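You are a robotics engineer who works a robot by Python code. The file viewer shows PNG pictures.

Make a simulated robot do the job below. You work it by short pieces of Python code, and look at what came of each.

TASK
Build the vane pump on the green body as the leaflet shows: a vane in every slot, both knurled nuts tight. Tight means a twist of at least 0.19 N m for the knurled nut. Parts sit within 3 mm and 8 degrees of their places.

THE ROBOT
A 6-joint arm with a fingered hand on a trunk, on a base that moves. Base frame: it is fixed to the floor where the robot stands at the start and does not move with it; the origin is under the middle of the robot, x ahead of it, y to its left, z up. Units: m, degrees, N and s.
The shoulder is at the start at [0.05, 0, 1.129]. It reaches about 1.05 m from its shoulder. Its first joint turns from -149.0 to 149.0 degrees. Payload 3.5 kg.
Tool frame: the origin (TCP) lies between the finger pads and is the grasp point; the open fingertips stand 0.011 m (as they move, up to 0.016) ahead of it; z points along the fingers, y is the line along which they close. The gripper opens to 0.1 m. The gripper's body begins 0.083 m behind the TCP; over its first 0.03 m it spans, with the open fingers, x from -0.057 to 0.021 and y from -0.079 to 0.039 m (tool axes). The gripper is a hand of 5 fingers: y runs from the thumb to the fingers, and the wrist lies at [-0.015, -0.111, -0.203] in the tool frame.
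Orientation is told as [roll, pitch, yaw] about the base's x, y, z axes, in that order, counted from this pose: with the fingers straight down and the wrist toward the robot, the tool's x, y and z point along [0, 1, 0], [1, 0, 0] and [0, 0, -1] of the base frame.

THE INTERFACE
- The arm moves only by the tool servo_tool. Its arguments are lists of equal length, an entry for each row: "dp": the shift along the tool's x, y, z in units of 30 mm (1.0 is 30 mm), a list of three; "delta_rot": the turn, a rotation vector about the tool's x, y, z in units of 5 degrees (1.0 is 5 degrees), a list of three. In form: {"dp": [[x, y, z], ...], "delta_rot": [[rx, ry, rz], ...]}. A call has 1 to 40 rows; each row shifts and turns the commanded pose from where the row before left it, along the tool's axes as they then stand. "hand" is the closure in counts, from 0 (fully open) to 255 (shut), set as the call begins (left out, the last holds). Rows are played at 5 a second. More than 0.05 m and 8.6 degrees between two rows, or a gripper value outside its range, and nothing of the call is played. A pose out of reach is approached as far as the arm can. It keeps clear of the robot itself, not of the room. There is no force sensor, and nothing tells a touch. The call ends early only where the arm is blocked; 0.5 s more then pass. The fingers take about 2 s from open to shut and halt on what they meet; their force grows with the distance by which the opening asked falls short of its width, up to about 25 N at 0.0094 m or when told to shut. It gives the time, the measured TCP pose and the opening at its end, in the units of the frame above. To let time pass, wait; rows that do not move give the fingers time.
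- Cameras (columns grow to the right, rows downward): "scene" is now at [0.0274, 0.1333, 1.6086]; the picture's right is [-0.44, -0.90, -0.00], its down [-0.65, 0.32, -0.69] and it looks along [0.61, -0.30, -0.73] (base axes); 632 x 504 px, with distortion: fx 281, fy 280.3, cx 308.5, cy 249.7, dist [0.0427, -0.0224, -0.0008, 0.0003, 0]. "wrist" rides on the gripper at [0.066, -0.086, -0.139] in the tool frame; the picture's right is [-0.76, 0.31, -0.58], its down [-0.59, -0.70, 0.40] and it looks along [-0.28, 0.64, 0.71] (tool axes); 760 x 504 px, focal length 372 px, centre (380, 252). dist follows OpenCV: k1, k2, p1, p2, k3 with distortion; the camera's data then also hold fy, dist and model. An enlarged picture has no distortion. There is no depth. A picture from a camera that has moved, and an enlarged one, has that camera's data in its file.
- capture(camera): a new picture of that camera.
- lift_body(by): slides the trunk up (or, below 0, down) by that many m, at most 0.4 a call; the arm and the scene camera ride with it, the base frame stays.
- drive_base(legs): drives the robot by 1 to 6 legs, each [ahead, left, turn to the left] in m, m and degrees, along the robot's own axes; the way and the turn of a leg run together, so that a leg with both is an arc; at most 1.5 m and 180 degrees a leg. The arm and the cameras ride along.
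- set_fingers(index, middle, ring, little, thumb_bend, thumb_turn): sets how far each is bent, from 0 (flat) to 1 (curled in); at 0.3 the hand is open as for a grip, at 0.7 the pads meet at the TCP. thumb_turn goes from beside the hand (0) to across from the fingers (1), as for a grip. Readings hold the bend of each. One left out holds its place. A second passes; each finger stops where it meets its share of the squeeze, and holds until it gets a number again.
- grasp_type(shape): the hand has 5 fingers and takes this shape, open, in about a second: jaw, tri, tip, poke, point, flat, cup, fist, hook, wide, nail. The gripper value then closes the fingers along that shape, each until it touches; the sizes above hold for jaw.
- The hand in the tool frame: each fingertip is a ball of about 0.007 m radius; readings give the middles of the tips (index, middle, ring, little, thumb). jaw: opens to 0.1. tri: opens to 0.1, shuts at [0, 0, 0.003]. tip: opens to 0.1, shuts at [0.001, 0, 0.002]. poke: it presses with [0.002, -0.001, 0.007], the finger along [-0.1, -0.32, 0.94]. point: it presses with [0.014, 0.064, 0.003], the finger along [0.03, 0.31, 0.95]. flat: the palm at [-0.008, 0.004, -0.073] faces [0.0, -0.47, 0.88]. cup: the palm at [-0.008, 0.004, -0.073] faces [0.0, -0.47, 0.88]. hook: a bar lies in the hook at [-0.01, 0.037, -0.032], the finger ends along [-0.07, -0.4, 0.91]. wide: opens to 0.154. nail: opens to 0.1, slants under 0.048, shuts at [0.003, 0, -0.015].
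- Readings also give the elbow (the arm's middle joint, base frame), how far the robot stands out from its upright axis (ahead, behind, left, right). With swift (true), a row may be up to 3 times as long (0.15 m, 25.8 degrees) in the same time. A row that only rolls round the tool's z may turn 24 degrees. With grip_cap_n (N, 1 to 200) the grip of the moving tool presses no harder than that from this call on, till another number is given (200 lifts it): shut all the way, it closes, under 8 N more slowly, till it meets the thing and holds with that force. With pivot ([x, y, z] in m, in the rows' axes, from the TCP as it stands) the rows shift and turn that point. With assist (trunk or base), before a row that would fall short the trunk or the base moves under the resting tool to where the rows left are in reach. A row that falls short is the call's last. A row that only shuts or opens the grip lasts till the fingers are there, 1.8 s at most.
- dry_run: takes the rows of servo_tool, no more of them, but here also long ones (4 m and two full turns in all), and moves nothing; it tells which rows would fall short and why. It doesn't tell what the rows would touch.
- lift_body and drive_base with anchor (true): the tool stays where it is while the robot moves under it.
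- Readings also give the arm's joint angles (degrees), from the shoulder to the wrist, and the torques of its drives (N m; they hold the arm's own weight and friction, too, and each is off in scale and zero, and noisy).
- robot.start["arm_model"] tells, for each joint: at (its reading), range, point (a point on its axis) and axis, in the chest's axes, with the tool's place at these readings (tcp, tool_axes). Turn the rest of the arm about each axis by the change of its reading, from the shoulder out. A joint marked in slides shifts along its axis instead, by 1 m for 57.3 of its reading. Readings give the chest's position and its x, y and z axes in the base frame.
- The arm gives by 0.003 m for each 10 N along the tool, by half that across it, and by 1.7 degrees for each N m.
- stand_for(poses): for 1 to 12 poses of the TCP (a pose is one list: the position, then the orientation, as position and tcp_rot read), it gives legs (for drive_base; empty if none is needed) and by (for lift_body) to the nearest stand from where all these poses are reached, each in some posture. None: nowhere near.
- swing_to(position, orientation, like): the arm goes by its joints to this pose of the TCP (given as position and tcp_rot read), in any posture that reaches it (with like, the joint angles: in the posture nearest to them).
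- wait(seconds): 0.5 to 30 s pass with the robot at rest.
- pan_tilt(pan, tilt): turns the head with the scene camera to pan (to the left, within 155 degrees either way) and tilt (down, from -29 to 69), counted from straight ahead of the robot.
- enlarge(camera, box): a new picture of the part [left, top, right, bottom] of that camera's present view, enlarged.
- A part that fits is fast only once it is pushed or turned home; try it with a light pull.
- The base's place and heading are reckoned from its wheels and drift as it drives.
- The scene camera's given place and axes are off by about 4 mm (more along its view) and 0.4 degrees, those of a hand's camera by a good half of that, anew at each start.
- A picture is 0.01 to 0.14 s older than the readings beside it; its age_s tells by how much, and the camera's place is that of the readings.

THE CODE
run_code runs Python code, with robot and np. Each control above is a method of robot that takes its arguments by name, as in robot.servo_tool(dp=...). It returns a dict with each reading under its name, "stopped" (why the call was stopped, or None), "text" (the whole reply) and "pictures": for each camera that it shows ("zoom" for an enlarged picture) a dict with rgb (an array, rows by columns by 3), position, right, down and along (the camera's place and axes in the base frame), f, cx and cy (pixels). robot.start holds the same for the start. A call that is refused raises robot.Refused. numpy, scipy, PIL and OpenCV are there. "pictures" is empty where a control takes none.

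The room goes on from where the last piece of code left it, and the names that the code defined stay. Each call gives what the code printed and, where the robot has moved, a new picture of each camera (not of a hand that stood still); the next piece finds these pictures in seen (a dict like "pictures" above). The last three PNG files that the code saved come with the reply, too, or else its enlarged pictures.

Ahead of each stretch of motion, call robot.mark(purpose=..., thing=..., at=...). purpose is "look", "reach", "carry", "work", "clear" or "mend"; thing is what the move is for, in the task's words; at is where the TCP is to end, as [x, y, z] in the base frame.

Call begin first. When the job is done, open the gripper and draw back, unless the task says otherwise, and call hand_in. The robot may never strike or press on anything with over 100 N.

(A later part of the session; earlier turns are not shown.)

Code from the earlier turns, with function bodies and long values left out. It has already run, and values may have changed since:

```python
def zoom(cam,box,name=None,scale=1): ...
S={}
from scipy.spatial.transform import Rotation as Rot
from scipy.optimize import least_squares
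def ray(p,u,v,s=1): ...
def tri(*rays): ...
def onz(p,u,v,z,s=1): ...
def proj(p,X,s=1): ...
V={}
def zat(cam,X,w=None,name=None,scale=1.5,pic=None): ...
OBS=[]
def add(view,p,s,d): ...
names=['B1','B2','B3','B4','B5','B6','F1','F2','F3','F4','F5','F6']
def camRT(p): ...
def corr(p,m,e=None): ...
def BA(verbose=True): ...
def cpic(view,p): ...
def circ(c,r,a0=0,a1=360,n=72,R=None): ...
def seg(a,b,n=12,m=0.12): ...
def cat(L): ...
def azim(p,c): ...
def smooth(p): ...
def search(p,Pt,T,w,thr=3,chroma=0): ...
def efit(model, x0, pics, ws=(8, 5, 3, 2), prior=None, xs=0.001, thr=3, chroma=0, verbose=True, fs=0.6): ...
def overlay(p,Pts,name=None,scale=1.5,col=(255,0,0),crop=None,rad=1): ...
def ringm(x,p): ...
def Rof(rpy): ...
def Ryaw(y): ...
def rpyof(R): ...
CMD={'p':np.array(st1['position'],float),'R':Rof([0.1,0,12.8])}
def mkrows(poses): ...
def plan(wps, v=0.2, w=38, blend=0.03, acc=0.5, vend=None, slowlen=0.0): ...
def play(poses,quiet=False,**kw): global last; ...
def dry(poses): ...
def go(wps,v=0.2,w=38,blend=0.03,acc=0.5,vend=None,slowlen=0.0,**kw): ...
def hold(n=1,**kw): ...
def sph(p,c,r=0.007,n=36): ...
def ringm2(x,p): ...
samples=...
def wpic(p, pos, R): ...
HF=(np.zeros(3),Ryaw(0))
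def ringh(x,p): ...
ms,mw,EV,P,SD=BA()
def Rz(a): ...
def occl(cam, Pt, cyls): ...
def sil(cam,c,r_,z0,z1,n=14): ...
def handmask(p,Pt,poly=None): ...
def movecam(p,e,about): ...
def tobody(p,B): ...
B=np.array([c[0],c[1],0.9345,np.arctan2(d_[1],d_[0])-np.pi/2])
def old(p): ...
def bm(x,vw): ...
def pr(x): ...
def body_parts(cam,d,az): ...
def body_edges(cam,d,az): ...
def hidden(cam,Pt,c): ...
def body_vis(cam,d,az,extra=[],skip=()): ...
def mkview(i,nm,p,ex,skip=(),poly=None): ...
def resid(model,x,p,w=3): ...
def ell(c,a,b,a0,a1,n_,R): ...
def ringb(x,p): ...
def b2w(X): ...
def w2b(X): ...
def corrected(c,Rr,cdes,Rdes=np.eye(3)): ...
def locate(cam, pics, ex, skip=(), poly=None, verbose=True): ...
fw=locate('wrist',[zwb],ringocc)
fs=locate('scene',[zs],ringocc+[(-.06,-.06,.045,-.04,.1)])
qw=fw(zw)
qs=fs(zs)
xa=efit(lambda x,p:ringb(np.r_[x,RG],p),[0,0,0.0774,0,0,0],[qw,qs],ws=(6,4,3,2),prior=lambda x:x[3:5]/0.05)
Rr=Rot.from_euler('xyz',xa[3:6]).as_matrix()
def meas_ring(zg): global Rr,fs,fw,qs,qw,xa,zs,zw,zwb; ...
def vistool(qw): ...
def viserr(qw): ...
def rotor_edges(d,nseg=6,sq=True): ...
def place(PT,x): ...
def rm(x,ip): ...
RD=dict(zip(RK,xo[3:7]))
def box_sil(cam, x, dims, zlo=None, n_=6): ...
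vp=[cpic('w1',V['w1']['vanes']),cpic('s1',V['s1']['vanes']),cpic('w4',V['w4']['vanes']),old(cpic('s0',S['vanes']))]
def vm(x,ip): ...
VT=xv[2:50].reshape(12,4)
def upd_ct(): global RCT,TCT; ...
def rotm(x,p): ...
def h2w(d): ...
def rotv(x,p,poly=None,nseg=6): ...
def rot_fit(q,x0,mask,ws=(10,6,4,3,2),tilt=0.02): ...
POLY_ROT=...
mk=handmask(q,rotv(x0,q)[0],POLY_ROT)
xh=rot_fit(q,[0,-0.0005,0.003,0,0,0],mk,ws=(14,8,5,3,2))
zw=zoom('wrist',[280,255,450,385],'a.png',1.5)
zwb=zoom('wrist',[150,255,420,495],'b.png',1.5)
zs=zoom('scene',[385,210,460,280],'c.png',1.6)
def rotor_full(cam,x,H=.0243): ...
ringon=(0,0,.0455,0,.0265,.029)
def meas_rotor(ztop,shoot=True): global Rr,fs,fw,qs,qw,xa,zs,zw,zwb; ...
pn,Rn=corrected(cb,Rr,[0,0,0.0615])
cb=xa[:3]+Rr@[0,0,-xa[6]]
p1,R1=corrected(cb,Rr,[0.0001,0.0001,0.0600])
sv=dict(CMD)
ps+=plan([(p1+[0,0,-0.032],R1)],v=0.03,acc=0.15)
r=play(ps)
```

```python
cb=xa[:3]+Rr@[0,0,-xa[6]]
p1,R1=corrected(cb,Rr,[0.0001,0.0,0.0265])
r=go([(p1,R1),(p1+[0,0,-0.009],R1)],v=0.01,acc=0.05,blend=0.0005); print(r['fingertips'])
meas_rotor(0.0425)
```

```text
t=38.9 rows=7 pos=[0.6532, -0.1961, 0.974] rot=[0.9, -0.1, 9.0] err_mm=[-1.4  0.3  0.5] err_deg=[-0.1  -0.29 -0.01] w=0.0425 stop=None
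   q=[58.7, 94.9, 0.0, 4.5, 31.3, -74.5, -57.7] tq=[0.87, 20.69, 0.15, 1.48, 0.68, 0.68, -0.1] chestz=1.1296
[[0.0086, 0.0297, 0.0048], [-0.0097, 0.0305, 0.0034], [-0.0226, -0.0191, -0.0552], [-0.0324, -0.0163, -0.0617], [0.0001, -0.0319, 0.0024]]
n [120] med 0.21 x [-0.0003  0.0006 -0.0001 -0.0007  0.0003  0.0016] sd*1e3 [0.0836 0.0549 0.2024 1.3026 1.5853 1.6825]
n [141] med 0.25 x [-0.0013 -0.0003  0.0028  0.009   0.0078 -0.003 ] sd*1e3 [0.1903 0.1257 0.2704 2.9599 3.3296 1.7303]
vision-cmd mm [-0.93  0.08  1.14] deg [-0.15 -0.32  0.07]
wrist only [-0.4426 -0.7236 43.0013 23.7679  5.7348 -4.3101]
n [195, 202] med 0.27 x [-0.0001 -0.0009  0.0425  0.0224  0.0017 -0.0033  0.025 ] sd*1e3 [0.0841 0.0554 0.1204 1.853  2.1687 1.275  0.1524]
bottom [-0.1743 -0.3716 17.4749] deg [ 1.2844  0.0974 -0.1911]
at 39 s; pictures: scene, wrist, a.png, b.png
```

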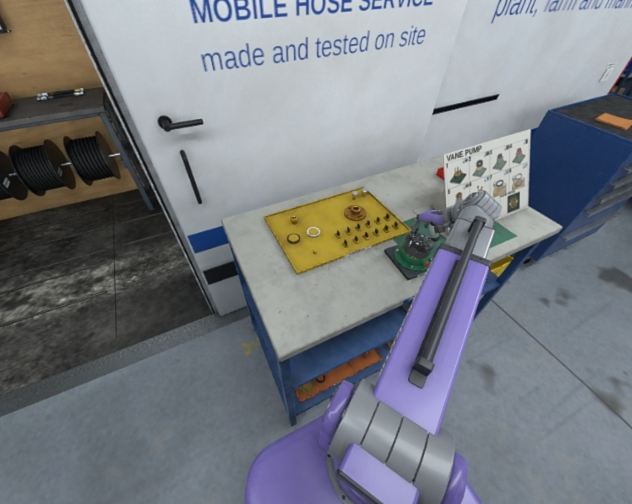

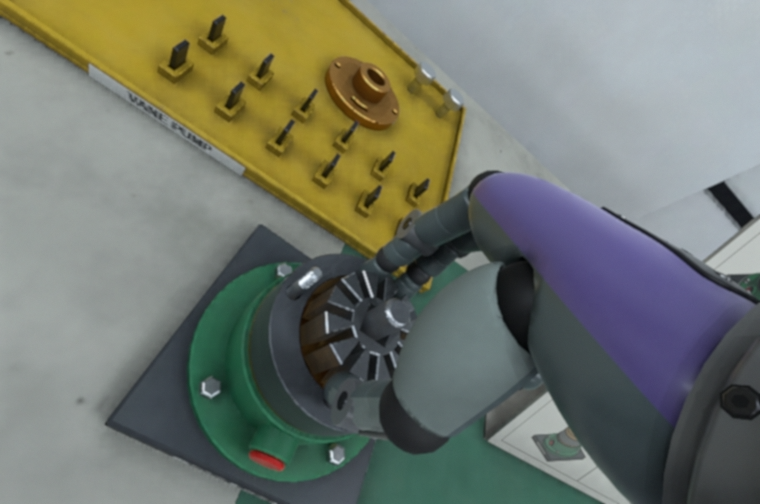

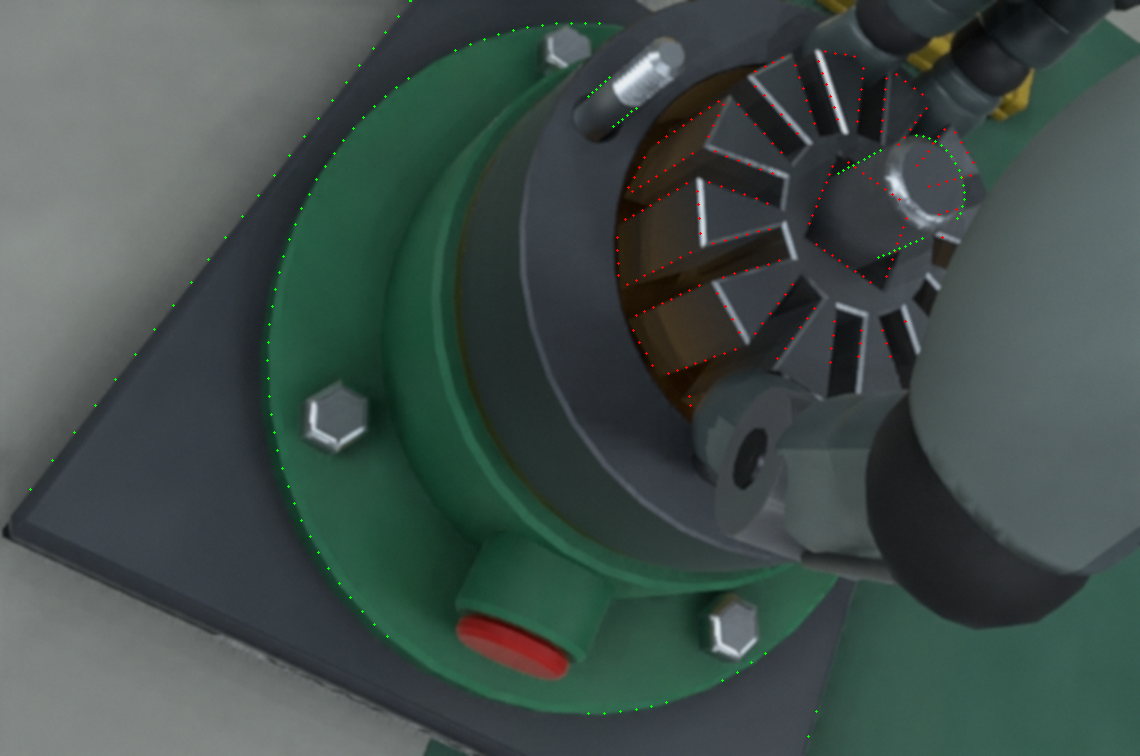

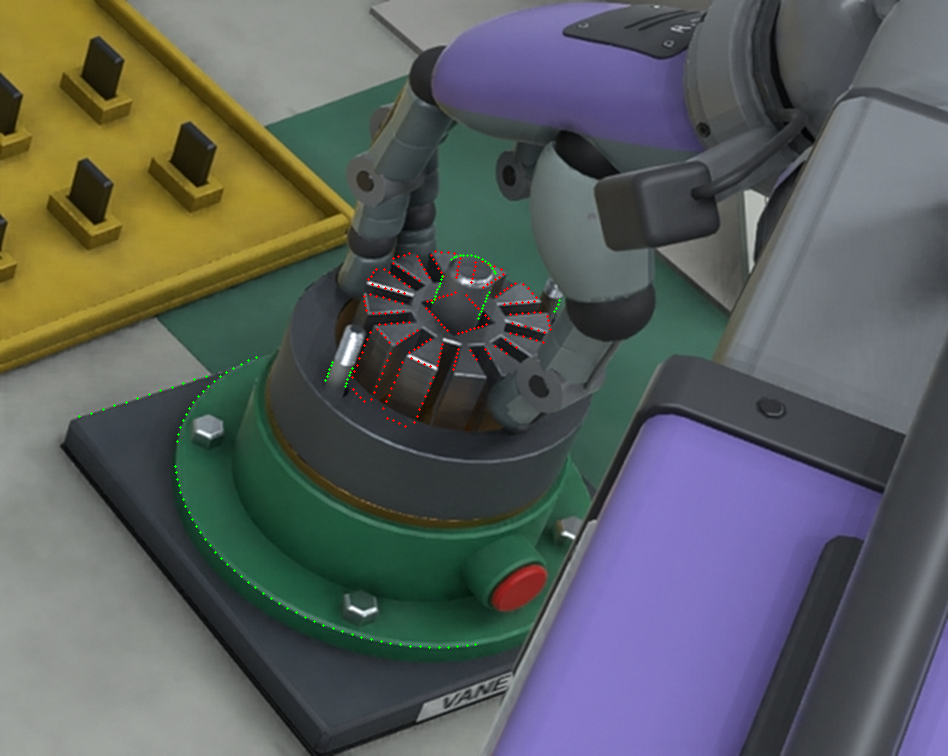

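```python
robot.mark(purpose='clear',thing='rotor',at=[0.654,-0.196,1.02])
p0=CMD['p'].copy()
r=play([(p0,CMD['R'])]*3+plan([(p0+[0,0,0.045],9)],v=0.12,acc=0.5),hand=80); print(r['fingertips'])
zwb=zoom('wrist',[150,255,420,495]); zw=zoom('wrist',[240,290,390,410],'a.png',1.5); zs=zoom('scene',[392,226,445,272],'b.png',1.6)
```

```text
t=41.5 rows=6 pos=[0.6556, -0.1974, 1.0198] rot=[-0.3, -0.2, 8.8] err_mm=[ 1.  -1.   1.3] err_deg=[-0.27 -0.24 -0.2 ] w=0.0702 stop=None
   q=[58.4, 99.6, 0.0, 4.7, 30.1, -77.5, -55.5] tq=[-0.22, 21.35, 0.6, 4.12, 0.74, 0.55, 0.02] chestz=1.1296
[[0.009, 0.0413, 0.0036], [-0.0077, 0.0406, 0.0038], [-0.0235, -0.0157, -0.0416], [-0.0332, -0.016, -0.0486], [0.0004, -0.042, 0.0038]]
at 42 s; pictures: scene, wrist, a.png, b.png
```

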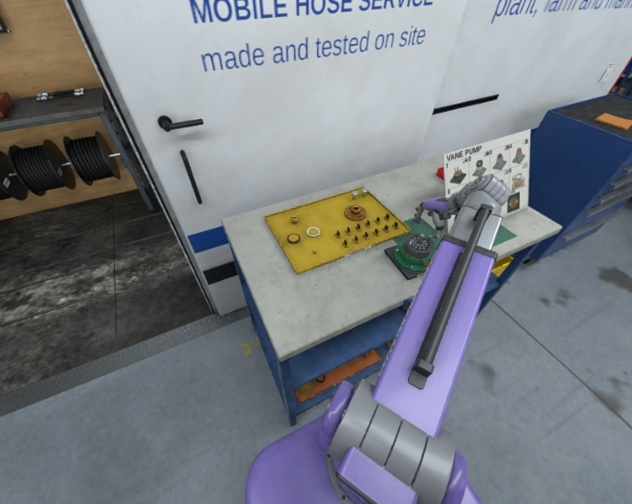

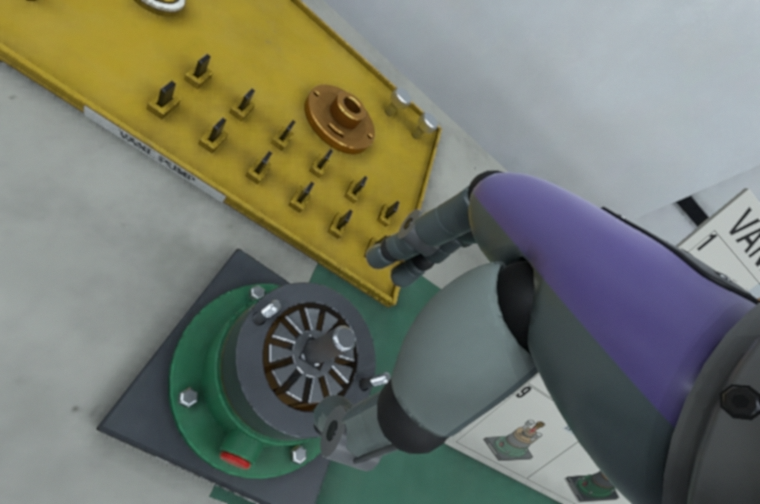

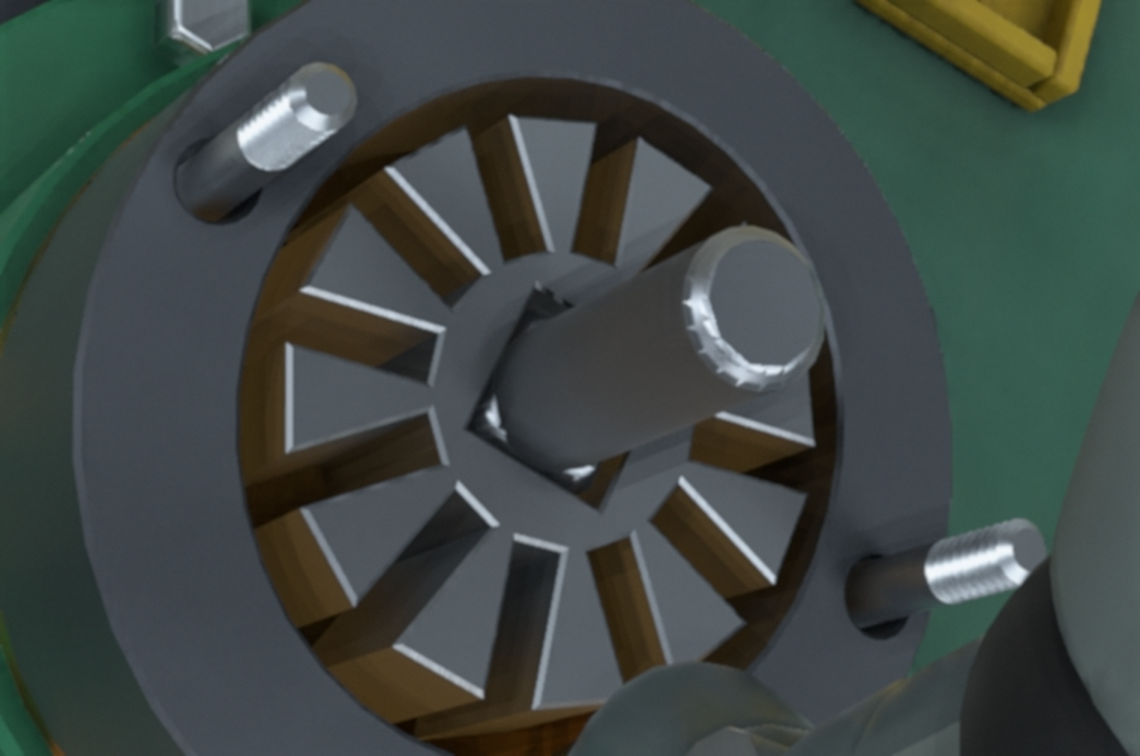

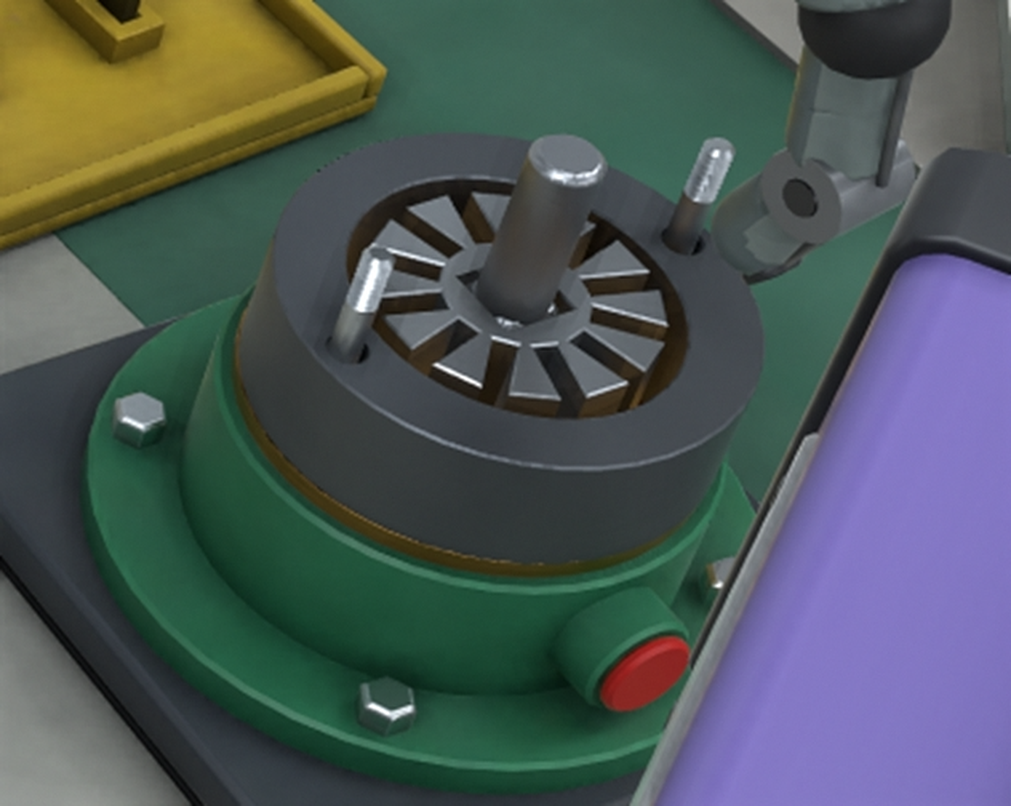

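```python
samples.append((last,seen['wrist'])); upd_ct()
POLY2=np.array([(470,165),(385,235),(360,250),(392,295),(420,290),(392,355),(388,385),(310,395),(310,455),(400,504),(760,504),(760,290)],np.float32)
ex=[ringon]
fw=locate('wrist',[zwb,zw],ex,skip=('plate',),poly=POLY2); fs=locate('scene',[zs],ex+[(-.06,-.06,.045,-.04,.1)],skip=('plate',))
qw=fw(zw); qs=fs(zs); qwb=fw(zwb); viserr(qw)
tall=[(0,0,.008,0,.062),(0,.0375,.004,0,.052),(0,-.0375,.004,0,.052)]
def inner_edges(d): return cat([seg(Rz(np.radians(15+30*k))@[d['ri'],-d['ws']/2,0],Rz(np.radians(15+30*k))@[d['ri'],d['ws']/2,0],3,.25) for k in range(12)])
def asm(x,p):
    d=dict(ro=x[4],ri=x[5],ws=x[6],a=RD['a']); Rr=Rz(x[10]); c=x[7:10]
    return cat([place(cat([rotor_edges(d,sq=False),inner_edges(d)]),np.r_[x[:3],0,0,x[3]]),circ(c,x[11],n=90),ell(c,x[12],x[13],0,356,90,Rr)])
x0=np.array([0,0,.025,0,.0269,.0136,.0046,0,0,.0252,0,.0438,.0315,.0297])
MK={}
for p in (qw,qwb,qs):
    Pt=asm(x0,p)[0]; m_=~occl(p['position'],Pt,tall)
    if p is not qs: m_&=handmask(p,Pt,POLY2)
    MK[id(p)]=m_
def asmm(x,p):
    Pt,T=asm(x,p); return p,Pt[MK[id(p)]],T[MK[id(p)]]
xs_=efit(asmm,x0,[qw,qwb,qs],ws=(8,5,3,2),prior=lambda x:np.array([x[10]/0.01]))
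print(xs_*1000)
overlay(qw,asmm(xs_,qw)[1],'a.png');overlay(qs,asmm(xs_,qs)[1],'b.png')
```

```text
10 [  66.3857  -85.9883 -138.2931] [0.6991 0.9452 0.55  ]
n [165, 76] med 0.33 x [-0.0004  0.0011  0.0013 -0.0022 -0.0023  0.0013] sd*1e3 [0.0798 0.0478 0.2134 1.0911 1.3048 1.7628]
n [143] med 0.21 x [-0.0002  0.001   0.0011 -0.0004  0.     -0.0004] sd*1e3 [0.4293 0.4886 0.664  1.8834 1.0851 1.7682]
vision-cmd mm [-0.8   0.5   1.46] deg [-0.45 -0.36 -0.05]
n [287, 318, 338] med 0.25 x [-0.0003 -0.0002  0.0257 -0.0013  0.0269  0.0135  0.0046 -0.0008  0.0002  0.0259 -0.0276  0.0438  0.0315  0.0297] sd*1e3 [ 0.043   0.0392  0.0857  0.7427  0.0307  0.0281  0.0287  0.0552  0.0506  0.1016 20.7658  0.0342  0.0445  0.0422]
[ -0.2659  -0.1723  25.7177  -1.324   26.8747  13.514    4.6181  -0.8433   0.1911  25.938  -27.6208  43.8065  31.518   29.6982]
at 42 s; pictures: a.png, b.png
```

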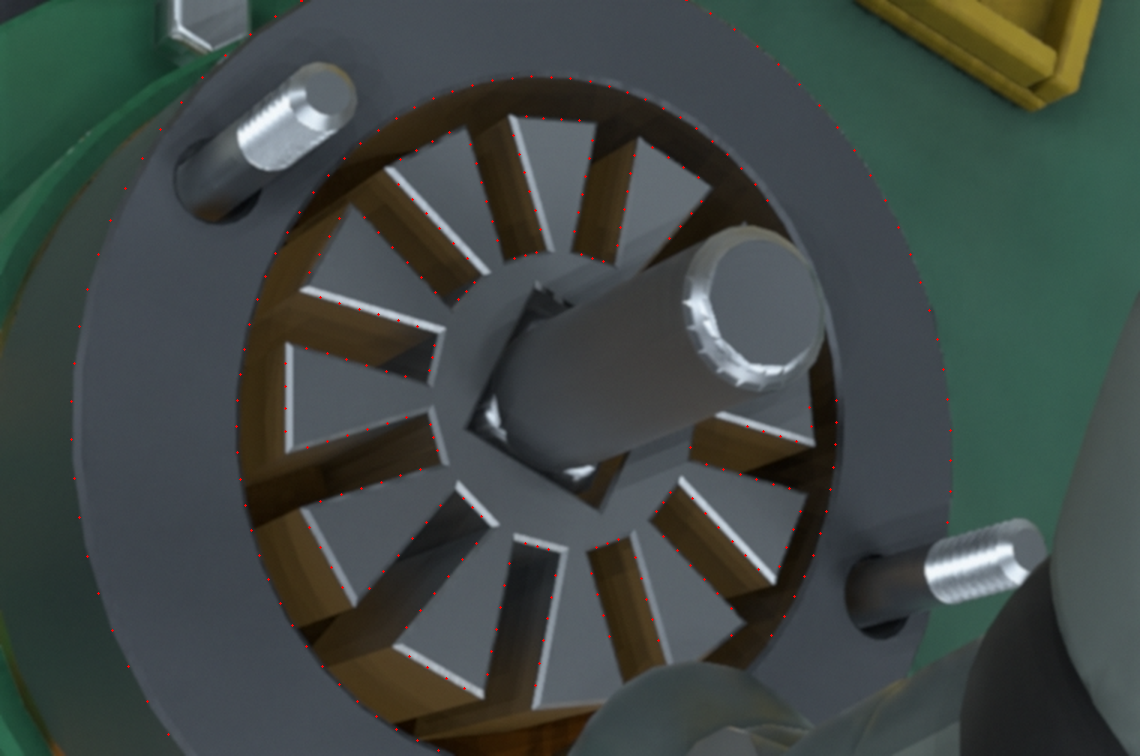

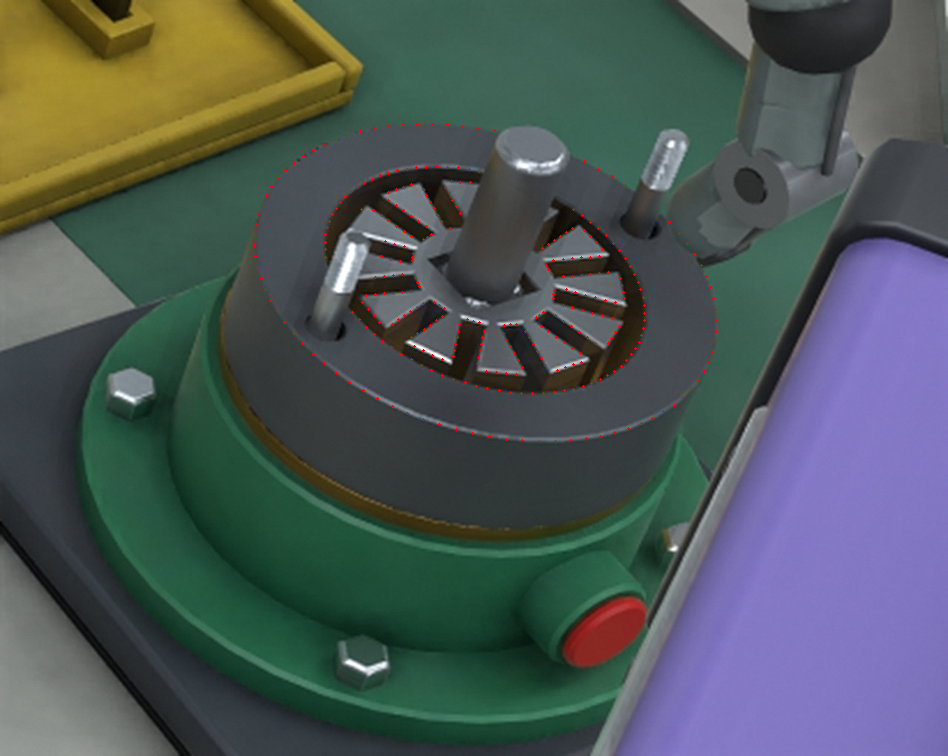

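```python
ASM=xs_.copy(); RD.update(ro=xs_[4],ri=xs_[5],ws=xs_[6])
VP={k:VT[i,:3].copy() for i,k in enumerate(names)}; VYAW=12.85
OFF=np.array([-0.0008,0.0005,0.0012])
hov=VP['F6']+[0,0,0.022]-OFF
ps=plan([(CMD['p']+[0.06,0,0.005],-20),(hov+[0,0,0.04],VYAW-90),(hov,VYAW-90)],v=0.2,w=40,acc=0.4,blend=0.03)
print(len(ps),dry(ps))
robot.mark(purpose='reach',thing='vane',at=list(VP['F6']))
r=robot.grasp_type(shape='tip'); print(r['fingertips'],r['bend'])
r=play(ps,hand=205); print(r['fingertips'],r['bend'])
```

```text
14 every row is in reach
fingertips at the last pose, as now bent (base frame): [[0.83, -0.245, 0.926], [0.814, -0.249, 0.926], [0.785, -0.196, 0.97], [0.777, -0.198, 0.978], [0.803, -0.166, 0.926]]
[[0.0009, 0.0549, -0.0008], [-0.0092, -0.0103, -0.0293], [-0.0235, -0.0157, -0.0416], [-0.0332, -0.016, -0.0486], [0.0001, -0.0579, 0.0032]] [0.3, 0.89, 0.93, 0.96, 0.31, 0.98]
t=45.7 rows=14 pos=[0.8139, -0.2063, 0.9301] rot=[0.1, 0.0, -77.0] err_mm=[1.  0.5 0.5] err_deg=[ 0.02 -0.1   0.15] w=0.0251 stop=None
   q=[36.4, 90.3, 0.0, 11.0, -31.1, -69.3, 59.2] tq=[0.75, 25.67, 0.23, -0.98, -0.43, 0.63, -0.06] chestz=1.1296
[[0.0007, 0.016, 0.0031], [-0.0094, -0.0119, -0.0316], [-0.0235, -0.0157, -0.0416], [-0.0332, -0.016, -0.0486], [-0.0003, -0.0179, 0.0033]] [0.62, 0.91, 0.94, 0.96, 0.62, 1.0]
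at 46 s; pictures: scene, wrist
```

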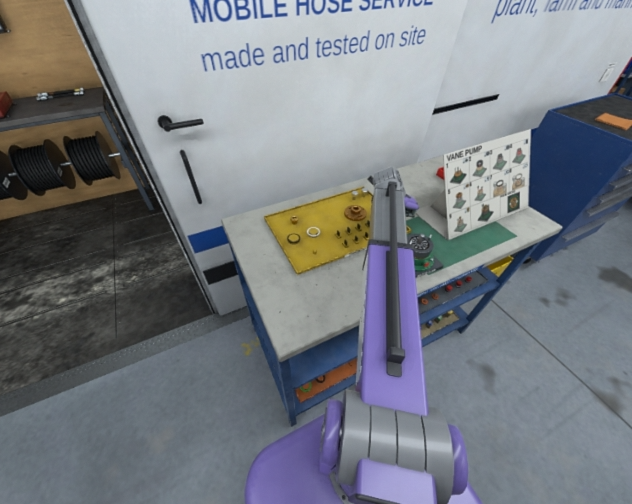

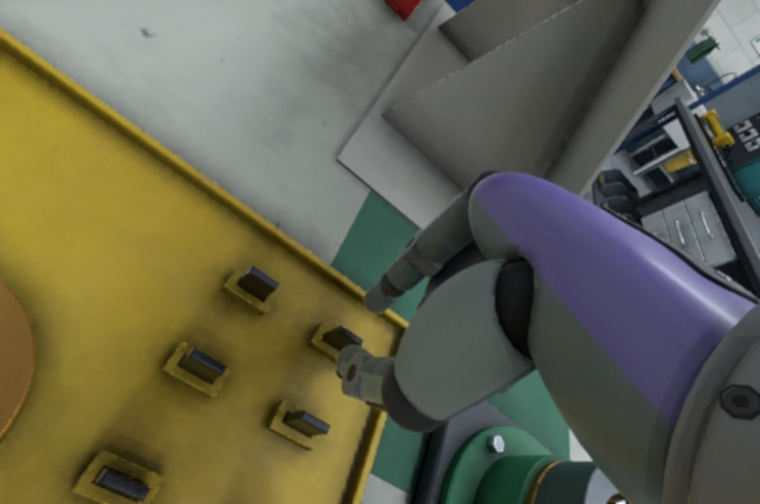

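```python
samples.append((last,seen['wrist'])); upd_ct()
V['w12']={'full':seen['wrist']}
za=V['w12']['a']=zoom('wrist',[150,250,430,460]); zb=V['w12']['b']=zoom('wrist',[295,280,422,385]); zc=V['w12']['c']=zoom('wrist',[60,420,187,504]); zd=zoom('wrist',[400,390,660,504])
VDIM=(.0150,.00366,.0245)
def vfit(p,x0,zlo=.014,ws=(12,6,4,3,2),mask=None,free=False,verbose=False,tilt=0.003):
    def m(x,p):
        Pt,T=box_sil(p['position'],x[:6],VDIM if not free else (x[6],x[7],VDIM[2]),zlo)
        return (p,Pt,T) if mask is None else (p,Pt[mask],T[mask])
    return efit(m,x0,[p],ws=ws,prior=lambda x:np.r_[x[3:5]/tilt,(x[2]-x0[2])/0.0003],verbose=verbose),m
qa=corr(za,mw); out=[]
for k in ('F6','B6','B5','F5'):
    x,m=vfit(qa,np.r_[VP[k],0,0,np.radians(VYAW)]); print(k,(x[:3]-VP[k])*1000,np.degrees(x[3:])); out.append(m(x,qa)[1])
    u,v=proj(qa,x[:3]); add('w12',za,1,{k:(u,v)})
qc=corr(zc,mw); x,m=vfit(qc,np.r_[VP['B4'],0,0,np.radians(VYAW)],ws=(20,10,5,3)); print('B4',(x[:3]-VP['B4'])*1000,np.degrees(x[3:]))
overlay(qa,np.concatenate(out),'a.png')
q=wpic(zb,*HF); tips=np.array(last['fingertips'])@Ryaw(0).T
overlay(q,np.concatenate([sph(q,c)[0] for c in tips[[0,4]]]),'b.png')
overlay(corr(zd,mw),np.array([P['boltBL'],P['studL'],P['boltFL']]),'c.png',rad=2)
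```

```text
11 [  66.371   -86.0884 -138.2742] [0.6682 0.9552 0.5278]
F6 [ 0.4708  1.1009 -0.014 ] [-0.0012 -0.0051 13.8383]
B6 [ 0.4959 -1.2692 -4.0706] [ 0.0027  0.0162 13.0977]
B5 [ 0.0709 -0.0974 -4.4642] [ 0.0042  0.0282 12.5318]
F5 [ 0.2321  1.2305 -0.0087] [ 0.0282  0.011  12.5615]
B4 [1.3329 0.7766 6.0175] [-0.0372 -0.0967 12.746 ]
at 46 s; pictures: a.png, b.png, c.png
```

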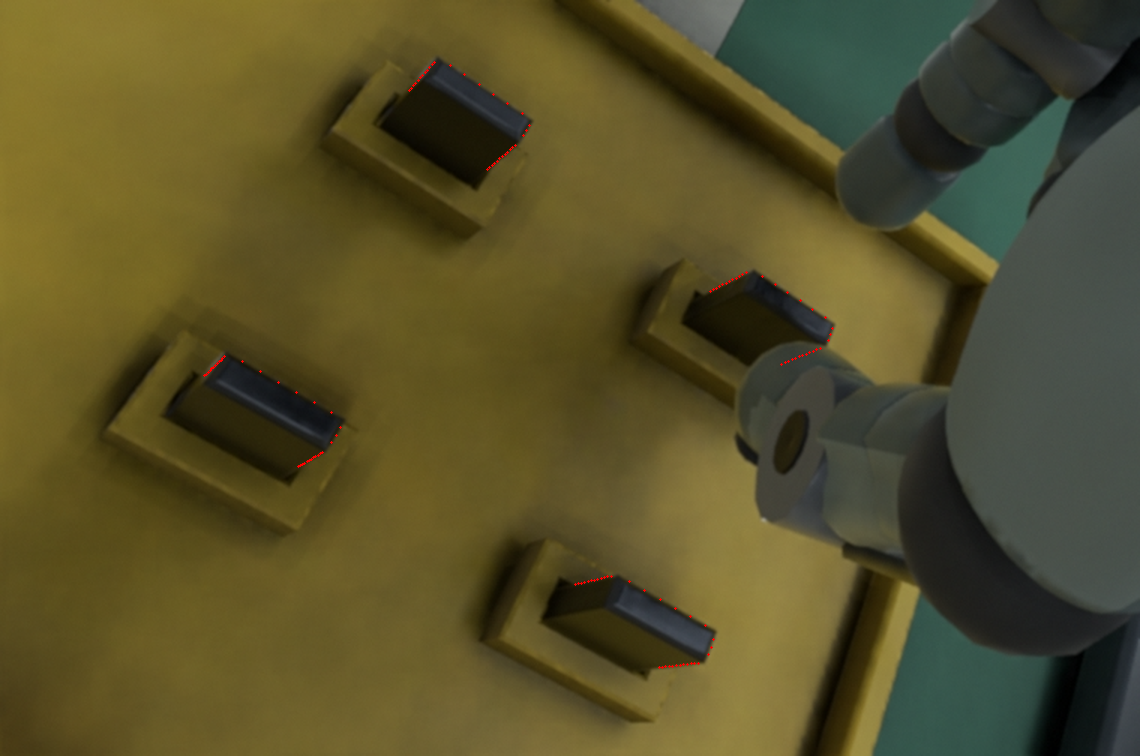

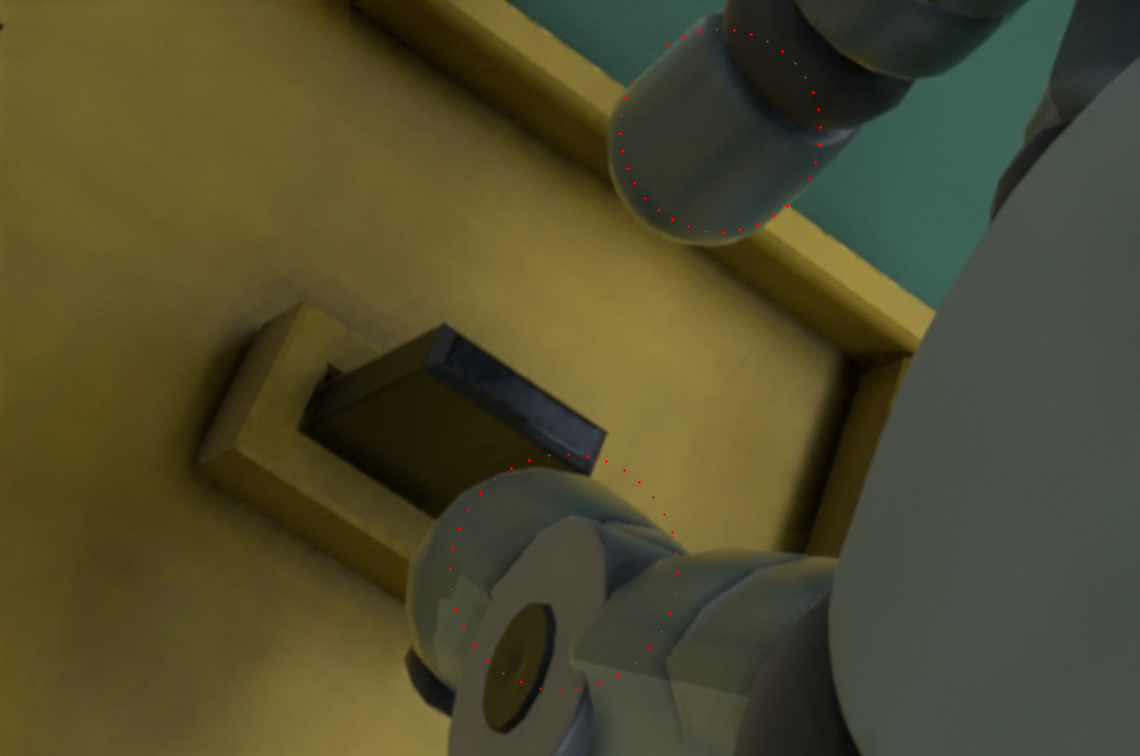

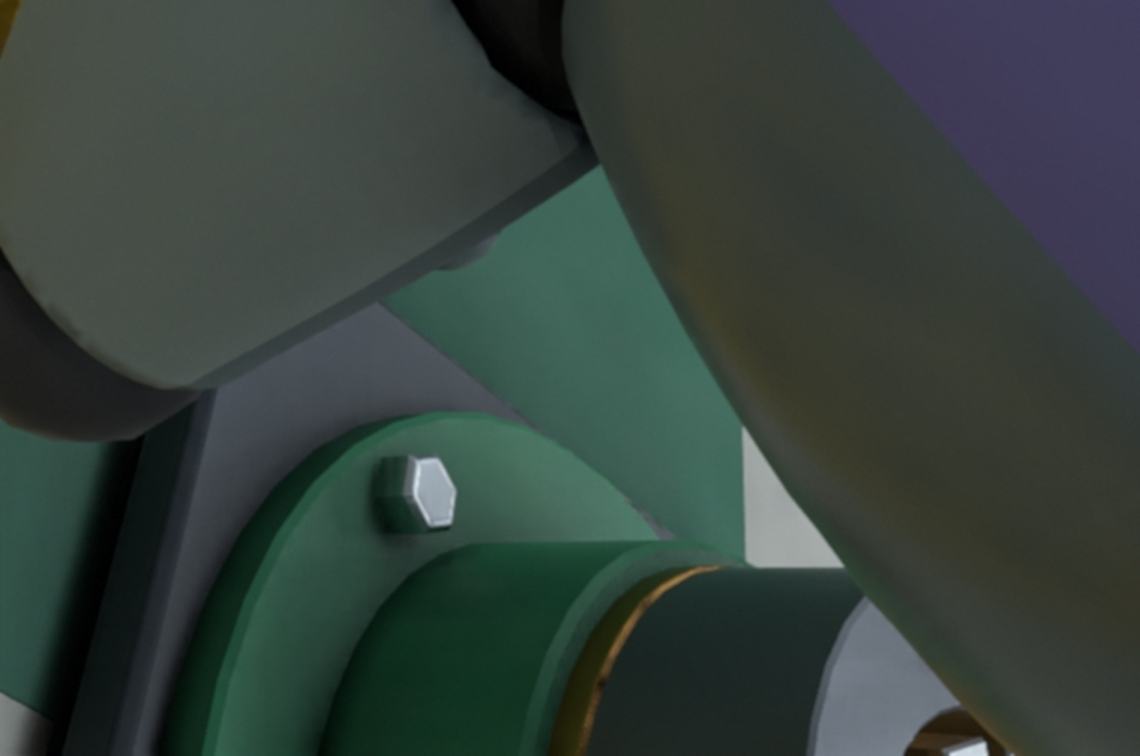

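```python
def efit(model,x0,pics,ws=(8,5,3,2),prior=None,xs=1e-3,thr=3,chroma=0,verbose=True,fs=0.6):
    x=np.array(x0,float)
    for w in ws:
        M=[search(*model(x,p),w,thr,chroma) for p in pics]; c=max(fs,w/5)
        def res(xx):
            o=[]
            for p,(e,nn,ok) in zip(pics,M):
                q,Pt,T=model(xx,p); d=(((np.atleast_2d(proj(q,Pt))-e)*nn).sum(1))[ok]
                o.append(np.sign(d)*c*np.sqrt(np.log1p((d/c)**2)))
            if prior is not None: o.append(prior(xx))
            return np.concatenate(o)
        s=least_squares(res,x,x_scale=xs,max_nfev=30); x=s.x
    efit.cov=np.linalg.pinv(s.jac.T@s.jac); efit.sd=np.sqrt(np.diag(efit.cov)); efit.med=np.median(np.abs(s.fun)); efit.n=[int(m[2].sum()) for m in M]
    if verbose: print('n',efit.n,'med',efit.med.round(2),'x*1e3',(x*1000).round(2),'sd*1e3',(efit.sd*1000).round(2))
    return x
OBS[:]=[o for o in OBS if o[0]!='w12']
# vane points redefined by the edge fit, for all views
OBS[:]=[o for o in OBS if o[2] not in names]
for vw,p0_,pc in (('w1',V['w1']['vanes'],vp[0]),('s1',V['s1']['vanes'],vp[1]),('w4',V['w4']['vanes'],vp[2]),('s0',S['vanes'],vp[3]),('w12',za,qa),('w12',zc,qc)):
    for k in names:
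        u,v=proj(pc,VP[k])
        if not(10<u<pc['rgb'].shape[1]-10 and 10<v<494) or (vw=='w4' and k=='F6') or (p0_ is za and k not in('F6','B6','B5','F5')): continue
        x,m=vfit(pc,np.r_[VP[k],0,0,np.radians(VYAW)],ws=(20,10,5,3) if p0_ is zc else ((8,4,3) if vw=='w12' else (3,2)))
        if vw=='w12': print(k,(x[:3]-VP[k])*1000,np.degrees(x[3:]))
        add(vw,p0_,1,{k:tuple(proj(pc,x[:3]))})
add('w12',zd,1.5,dict(boltBR=(434,493)))
add('w1',V['w1']['body'],1.5,dict(boltBR=(850,323)))
OBS[:]=[o for o in OBS if o[2]!='boltBR']
mw_old,ms_old=mw.copy(),ms.copy()
ms2,mw2,EV2,P2,SD2=BA()
for k in ['shaft','studL','studR','F6','B1','boss']: print(k,P2[k],(P2[k]-(VP[k] if k in VP else P[k]))*1000,SD2[k]*1000)
```

```text
B5 [ 0.4125  1.227  -0.0805] [-0.0032  0.0049 12.568 ]
B6 [ 0.5328  0.9788 -0.1093] [-0.0007  0.0251 12.7862]
F5 [ 0.2174  1.2184 -0.0098] [ 0.0255  0.0104 12.5563]
F6 [ 0.4837  1.1016 -0.02  ] [-0.     -0.0049 13.9991]
B4 [0.4908 0.5622 0.0258] [-0.0552 -0.03   12.0858]
ms [-2.6432 -1.297   2.7362  0.3668 -5.5516 -4.4984] 
mw [-0.9449 -0.1447 -1.2152  0.8223  2.972   5.3596] sd [1.2445 0.9416 1.6602 1.2742 1.5591 1.6066] 
b [-1.9559 -1.5957 -0.6963] rms 0.37131360265497765
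s0 [ 0.102   0.0213 -0.0648  0.1504  0.0657  0.3187]
s1 [-0.0261 -0.0202  0.0165  0.0673 -0.1562 -0.0323]
s4 [-0.0306  0.0123  0.0514 -0.175   0.0374 -0.0298]
w0 [-0.0894 -0.0112  0.0157  0.2432  0.0182  0.0251]
w1 [-0.2075 -0.1483  0.1966 -0.578  -0.8215  0.0606]
w12 [ 0.0008 -0.0233  0.1018 -0.0219  0.0442  0.0714]
w2 [-0.0128 -0.2096 -0.3948  0.2526  0.3128 -0.7475]
w3 [-0.2225  0.2194  0.029   0.1334  0.1484  0.186 ]
w4 [ 0.5835  0.1613  0.0143  0.1446 -0.0773 -0.025 ]
[('w1', 'nutL', array([ 2. , -0.4]))]
shaft [ 0.6533 -0.1957  0.9937] [ 0.4053  0.4141 -0.6695] [0.5019 0.4551 2.2262]
studL [ 0.6473 -0.1586  0.9832] [ 0.4328  0.4671 -0.6367] [0.4915 0.4534 2.2168]
studR [ 0.6592 -0.2325  0.9828] [ 0.4485  0.3837 -0.7515] [0.527  0.48   2.2517]
F6 [ 0.8128 -0.206   0.9077] [ 0.6636  0.2417 -1.126 ] [0.508  0.4604 2.2843]
B1 [0.8146 0.0201 0.9085] [ 0.7816  0.5121 -0.9896] [0.6593 0.5125 2.2622]
boss [ 0.9229 -0.0848  0.9137] [ 0.262   0.4282 -0.4955] [0.8501 0.5415 2.3742]
at 46 s; pictures: none, as the robot has not moved
```

```python
dB=((P2['studL']+P2['studR'])-(P['studL']+P['studR']))/2
ms,mw,EV,P=ms2,mw2,EV2,P2; B[:3]+=dB
VP={k:P[k].copy() for k in names}
q=wpic(zb,*HF); x,m=vfit(q,np.r_[0,0,VP['F6'][2]-CMD['p'][2]-0.0012,0,0,np.pi/2],ws=(25,12,6,3),verbose=True)
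overlay(q,m(x,q)[1],'a.png')
dz=x[2]-0.0008
d=np.array([x[0]+0.0009,x[1]-0.0002,dz]); print(d)
```

```text
n [19] med 0.13 x*1e3 [   1.44    0.14  -23.13   -0.06   -0.03 1852.46] sd*1e3 [0.22 0.18 0.3  2.93 2.96 8.99]
[ 0.0023 -0.0001 -0.0239]
at 46 s; pictures: a.png
```

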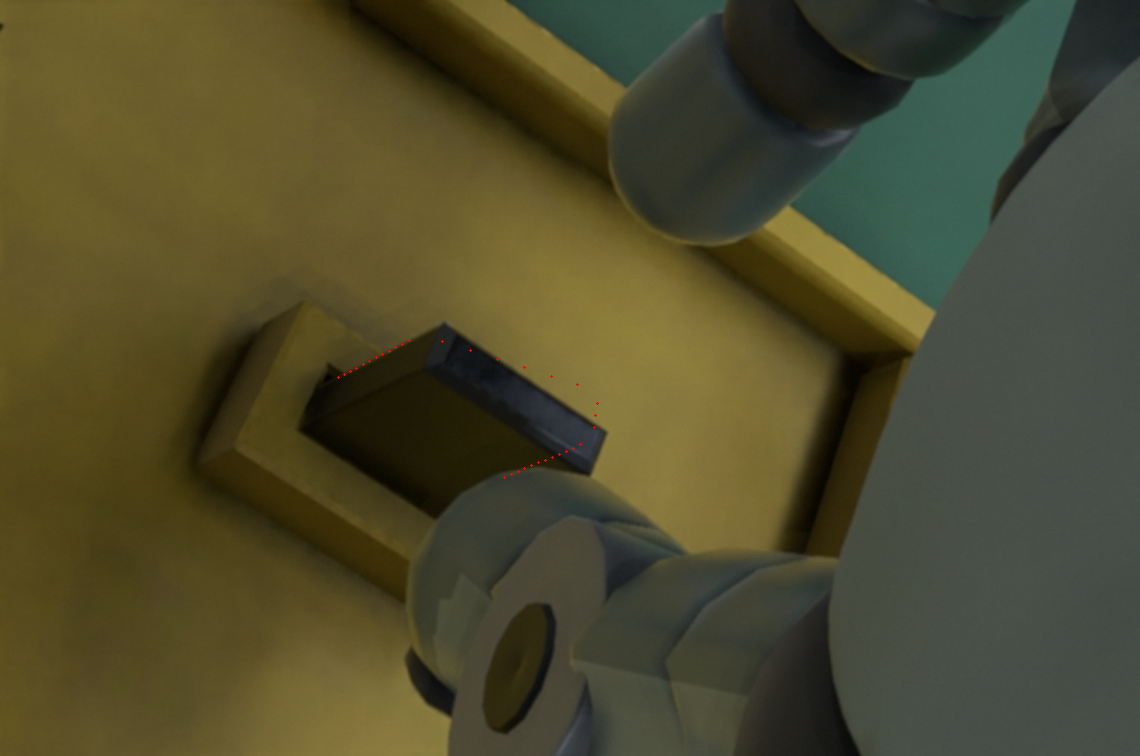

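```python
def zpoly(p,pts,s=1.5):
    # polygon drawn in a zoom picture -> full wrist-picture pixels
    a=np.array(pts,float)/s; return np.stack([380+371.9*(a[:,0]-p['cx'])/p['f'],252+371.9*(a[:,1]-p['cy'])/p['f']],1).astype(np.float32)
TH205=zpoly(zb,[(385,600),(410,520),(460,465),(540,445),(600,470),(700,530),(830,540),(830,760),(400,760)])
def vfit(p,x0,zlo=.014,ws=(12,6,4,3,2),poly=None,verbose=False,tilt=0.003,syaw=0.02,sz=0.0003,sxy=0.002):
    mask=np.ones(len(box_sil(p['position'],x0,VDIM,zlo)[0]),bool) if poly is None else handmask(p,box_sil(p['position'],x0,VDIM,zlo)[0],poly)
    def m(x,p):
        Pt,T=box_sil(p['position'],x[:6],VDIM,zlo); return p,Pt[mask],T[mask]
    return efit(m,x0,[p],ws=ws,prior=lambda x:(x-x0)/np.array([sxy,sxy,sz,tilt,tilt,syaw]),verbose=verbose),m
x,m=vfit(q,np.r_[0,0,VP['F6'][2]-CMD['p'][2]-0.0012,0,0,np.pi/2],ws=(16,8,4,3),poly=TH205,verbose=True)
overlay(q,m(x,q)[1],'a.png')
```

```text
n [20] med 0.09 x*1e3 [   1.05   -0.85  -23.08   -0.07    0.06 1570.87] sd*1e3 [ 0.17  0.13  0.29  2.94  2.9  10.24]
at 46 s; pictures: a.png
```

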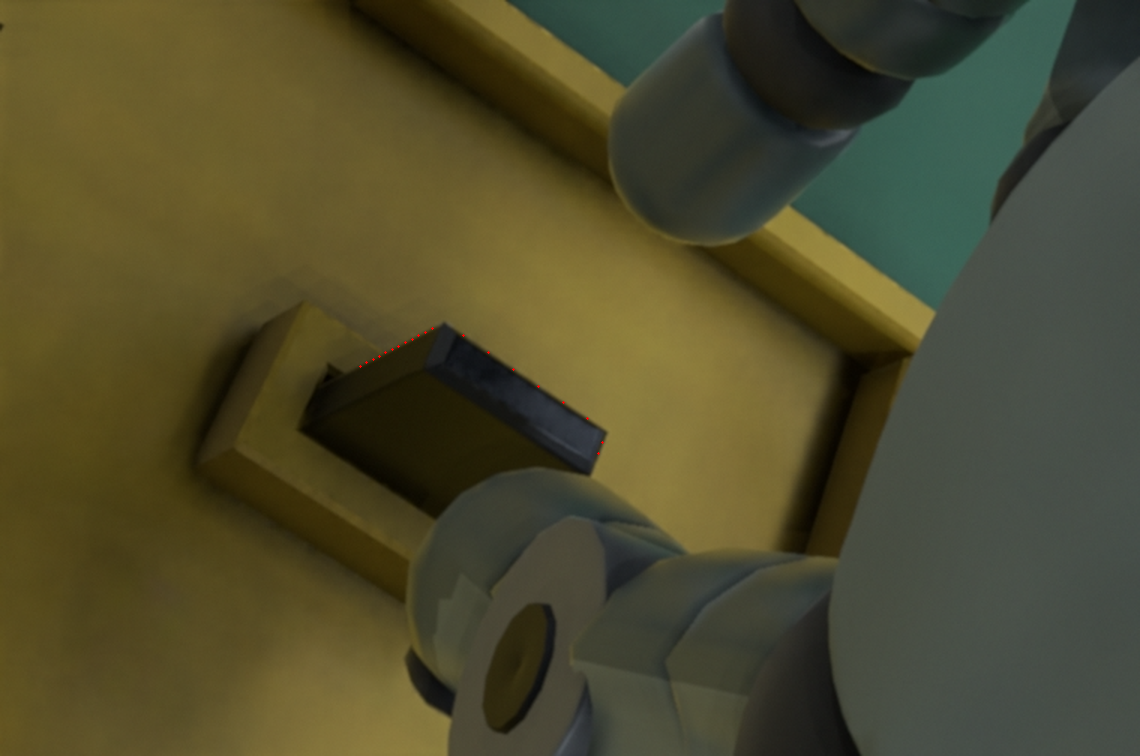

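```python
d=np.array([x[0]+0.0004,x[1]-0.0010,x[2]-0.0008])
r=go([(CMD['p']+h2w(d),VYAW-90)],v=0.05,acc=0.15)
r=hold(1,hand=255,grip_cap_n=8); print(r['fingertips'])
ZV=[320,285,447,369]
zb=zoom('wrist',[305,285,432,369],'a.png',1.5); za=zoom('wrist',[150,230,430,460])
```

```text
t=46.8 rows=4 pos=[0.8116, -0.2083, 0.9051] rot=[0.1, 0.1, -77.0] err_mm=[ 0.2  0.3 -0.7] err_deg=[ 0.12 -0.08  0.15] w=0.0251 stop=None
   q=[36.7, 88.3, 0.0, 10.9, -31.4, -67.4, 60.0] tq=[0.5, 25.49, 0.25, -1.78, -0.55, 0.63, -0.05] chestz=1.1296
t=52.3 rows=1 pos=[0.8111, -0.208, 0.9054] rot=[0.1, 0.1, -77.0] err_mm=[-0.3  0.6 -0.4] err_deg=[ 0.12 -0.08  0.15] w=0.0116 stop=None
   q=[36.7, 88.3, 0.0, 10.9, -31.4, -67.4, 60.0] tq=[0.25, 25.43, 0.55, -1.41, -0.6, 0.62, 0.02] chestz=1.1296
[[0.0014, 0.0147, 0.0028], [-0.0094, -0.0119, -0.0316], [-0.0235, -0.0157, -0.0416], [-0.0332, -0.016, -0.0486], [0.0004, -0.0113, 0.0031]]
at 53 s; pictures: scene, wrist, a.png
```

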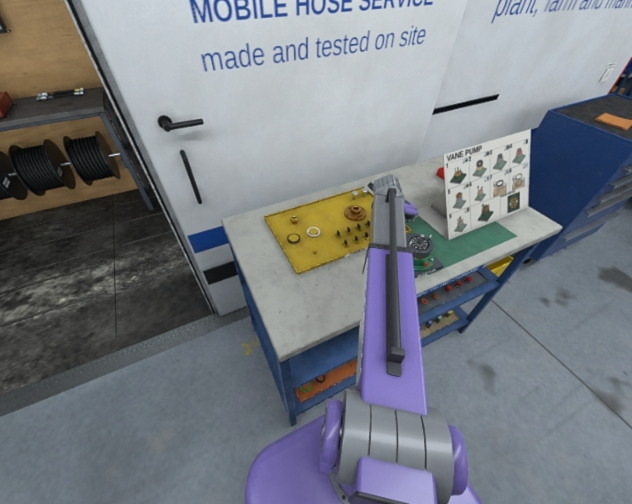

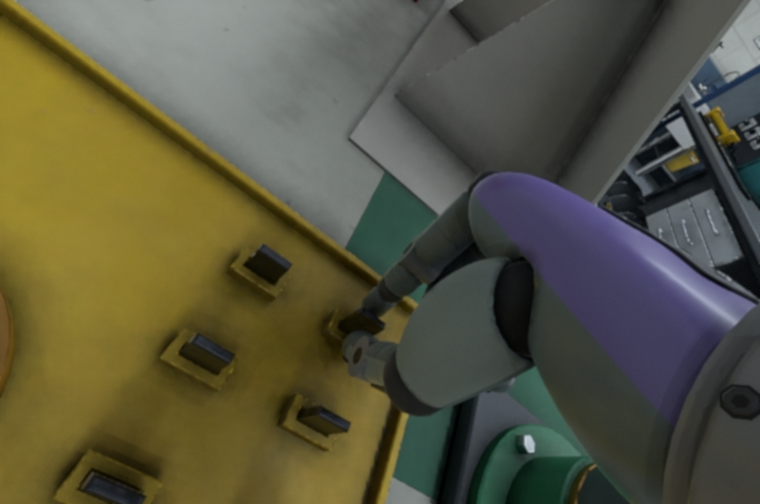

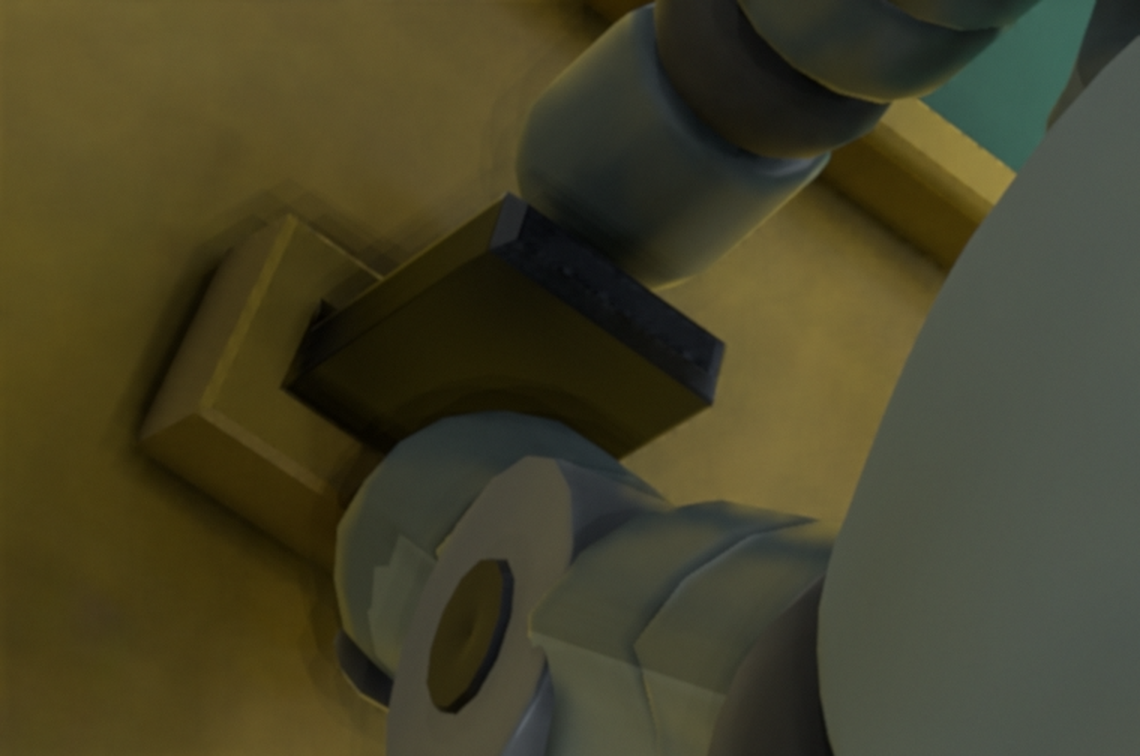

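```python
r=robot.capture(camera='wrist'); print(r['text']); print(last['text'])
```

```text
taken
time_s: 52.3
position: [0.8111, -0.208, 0.9054]
tcp_rot: [0.1, 0.1, -77.0]
grip_width: 0.0116
shape: tip
bend: [0.63, 0.91, 0.94, 0.96, 0.67, 1.0]
fingertips: [[0.0014, 0.0147, 0.0028], [-0.0094, -0.0119, -0.0316], [-0.0235, -0.0157, -0.0416], [-0.0332, -0.016, -0.0486], [0.0004, -0.0113, 0.0031]]
joint angles: [36.7, 88.3, 0.0, 10.9, -31.4, -67.4, 60.0]
joint torques: [0.25, 25.43, 0.55, -1.41, -0.6, 0.62, 0.02]
elbow: [0.682, -0.0635, 1.1142]
joints allow a turn about the tool's z of: [80.0, -160.0]
trunk travel left (down, up): [-0.624, 0.086]
robot x, y, heading: [0.1115, 0.1573, 12.8]
stands out: [0.688, 0.341, 0.31, 0.553]
chest position: [0.1108, 0.1585, 1.1296]
chest axes: [[0.9753, 0.2208, -0.0007], [-0.2208, 0.9753, 0.0004], [0.0007, -0.0002, 1.0]]
head pan, tilt: [-26.4, 46.7]
at 55 s; pictures: none, as the robot has not moved
```

```python
zb=zoom('wrist',[305,285,432,369],'a.png',1.5)
r=robot.wait(seconds=0.5); print(r['time_s'],r['grip_width'],r['fingertips'],r['bend'])
zb=zoom('wrist',[305,285,432,369],'b.png',1.5)
```

```text
58.0 0.0136 [[0.0007, 0.0158, 0.0023], [-0.0094, -0.0119, -0.0316], [-0.0235, -0.0157, -0.0416], [-0.0332, -0.016, -0.0486], [0.0007, -0.0118, 0.0029]] [0.62, 0.91, 0.94, 0.96, 0.67, 1.0]
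at 58 s; pictures: scene, wrist, a.png, b.png
```

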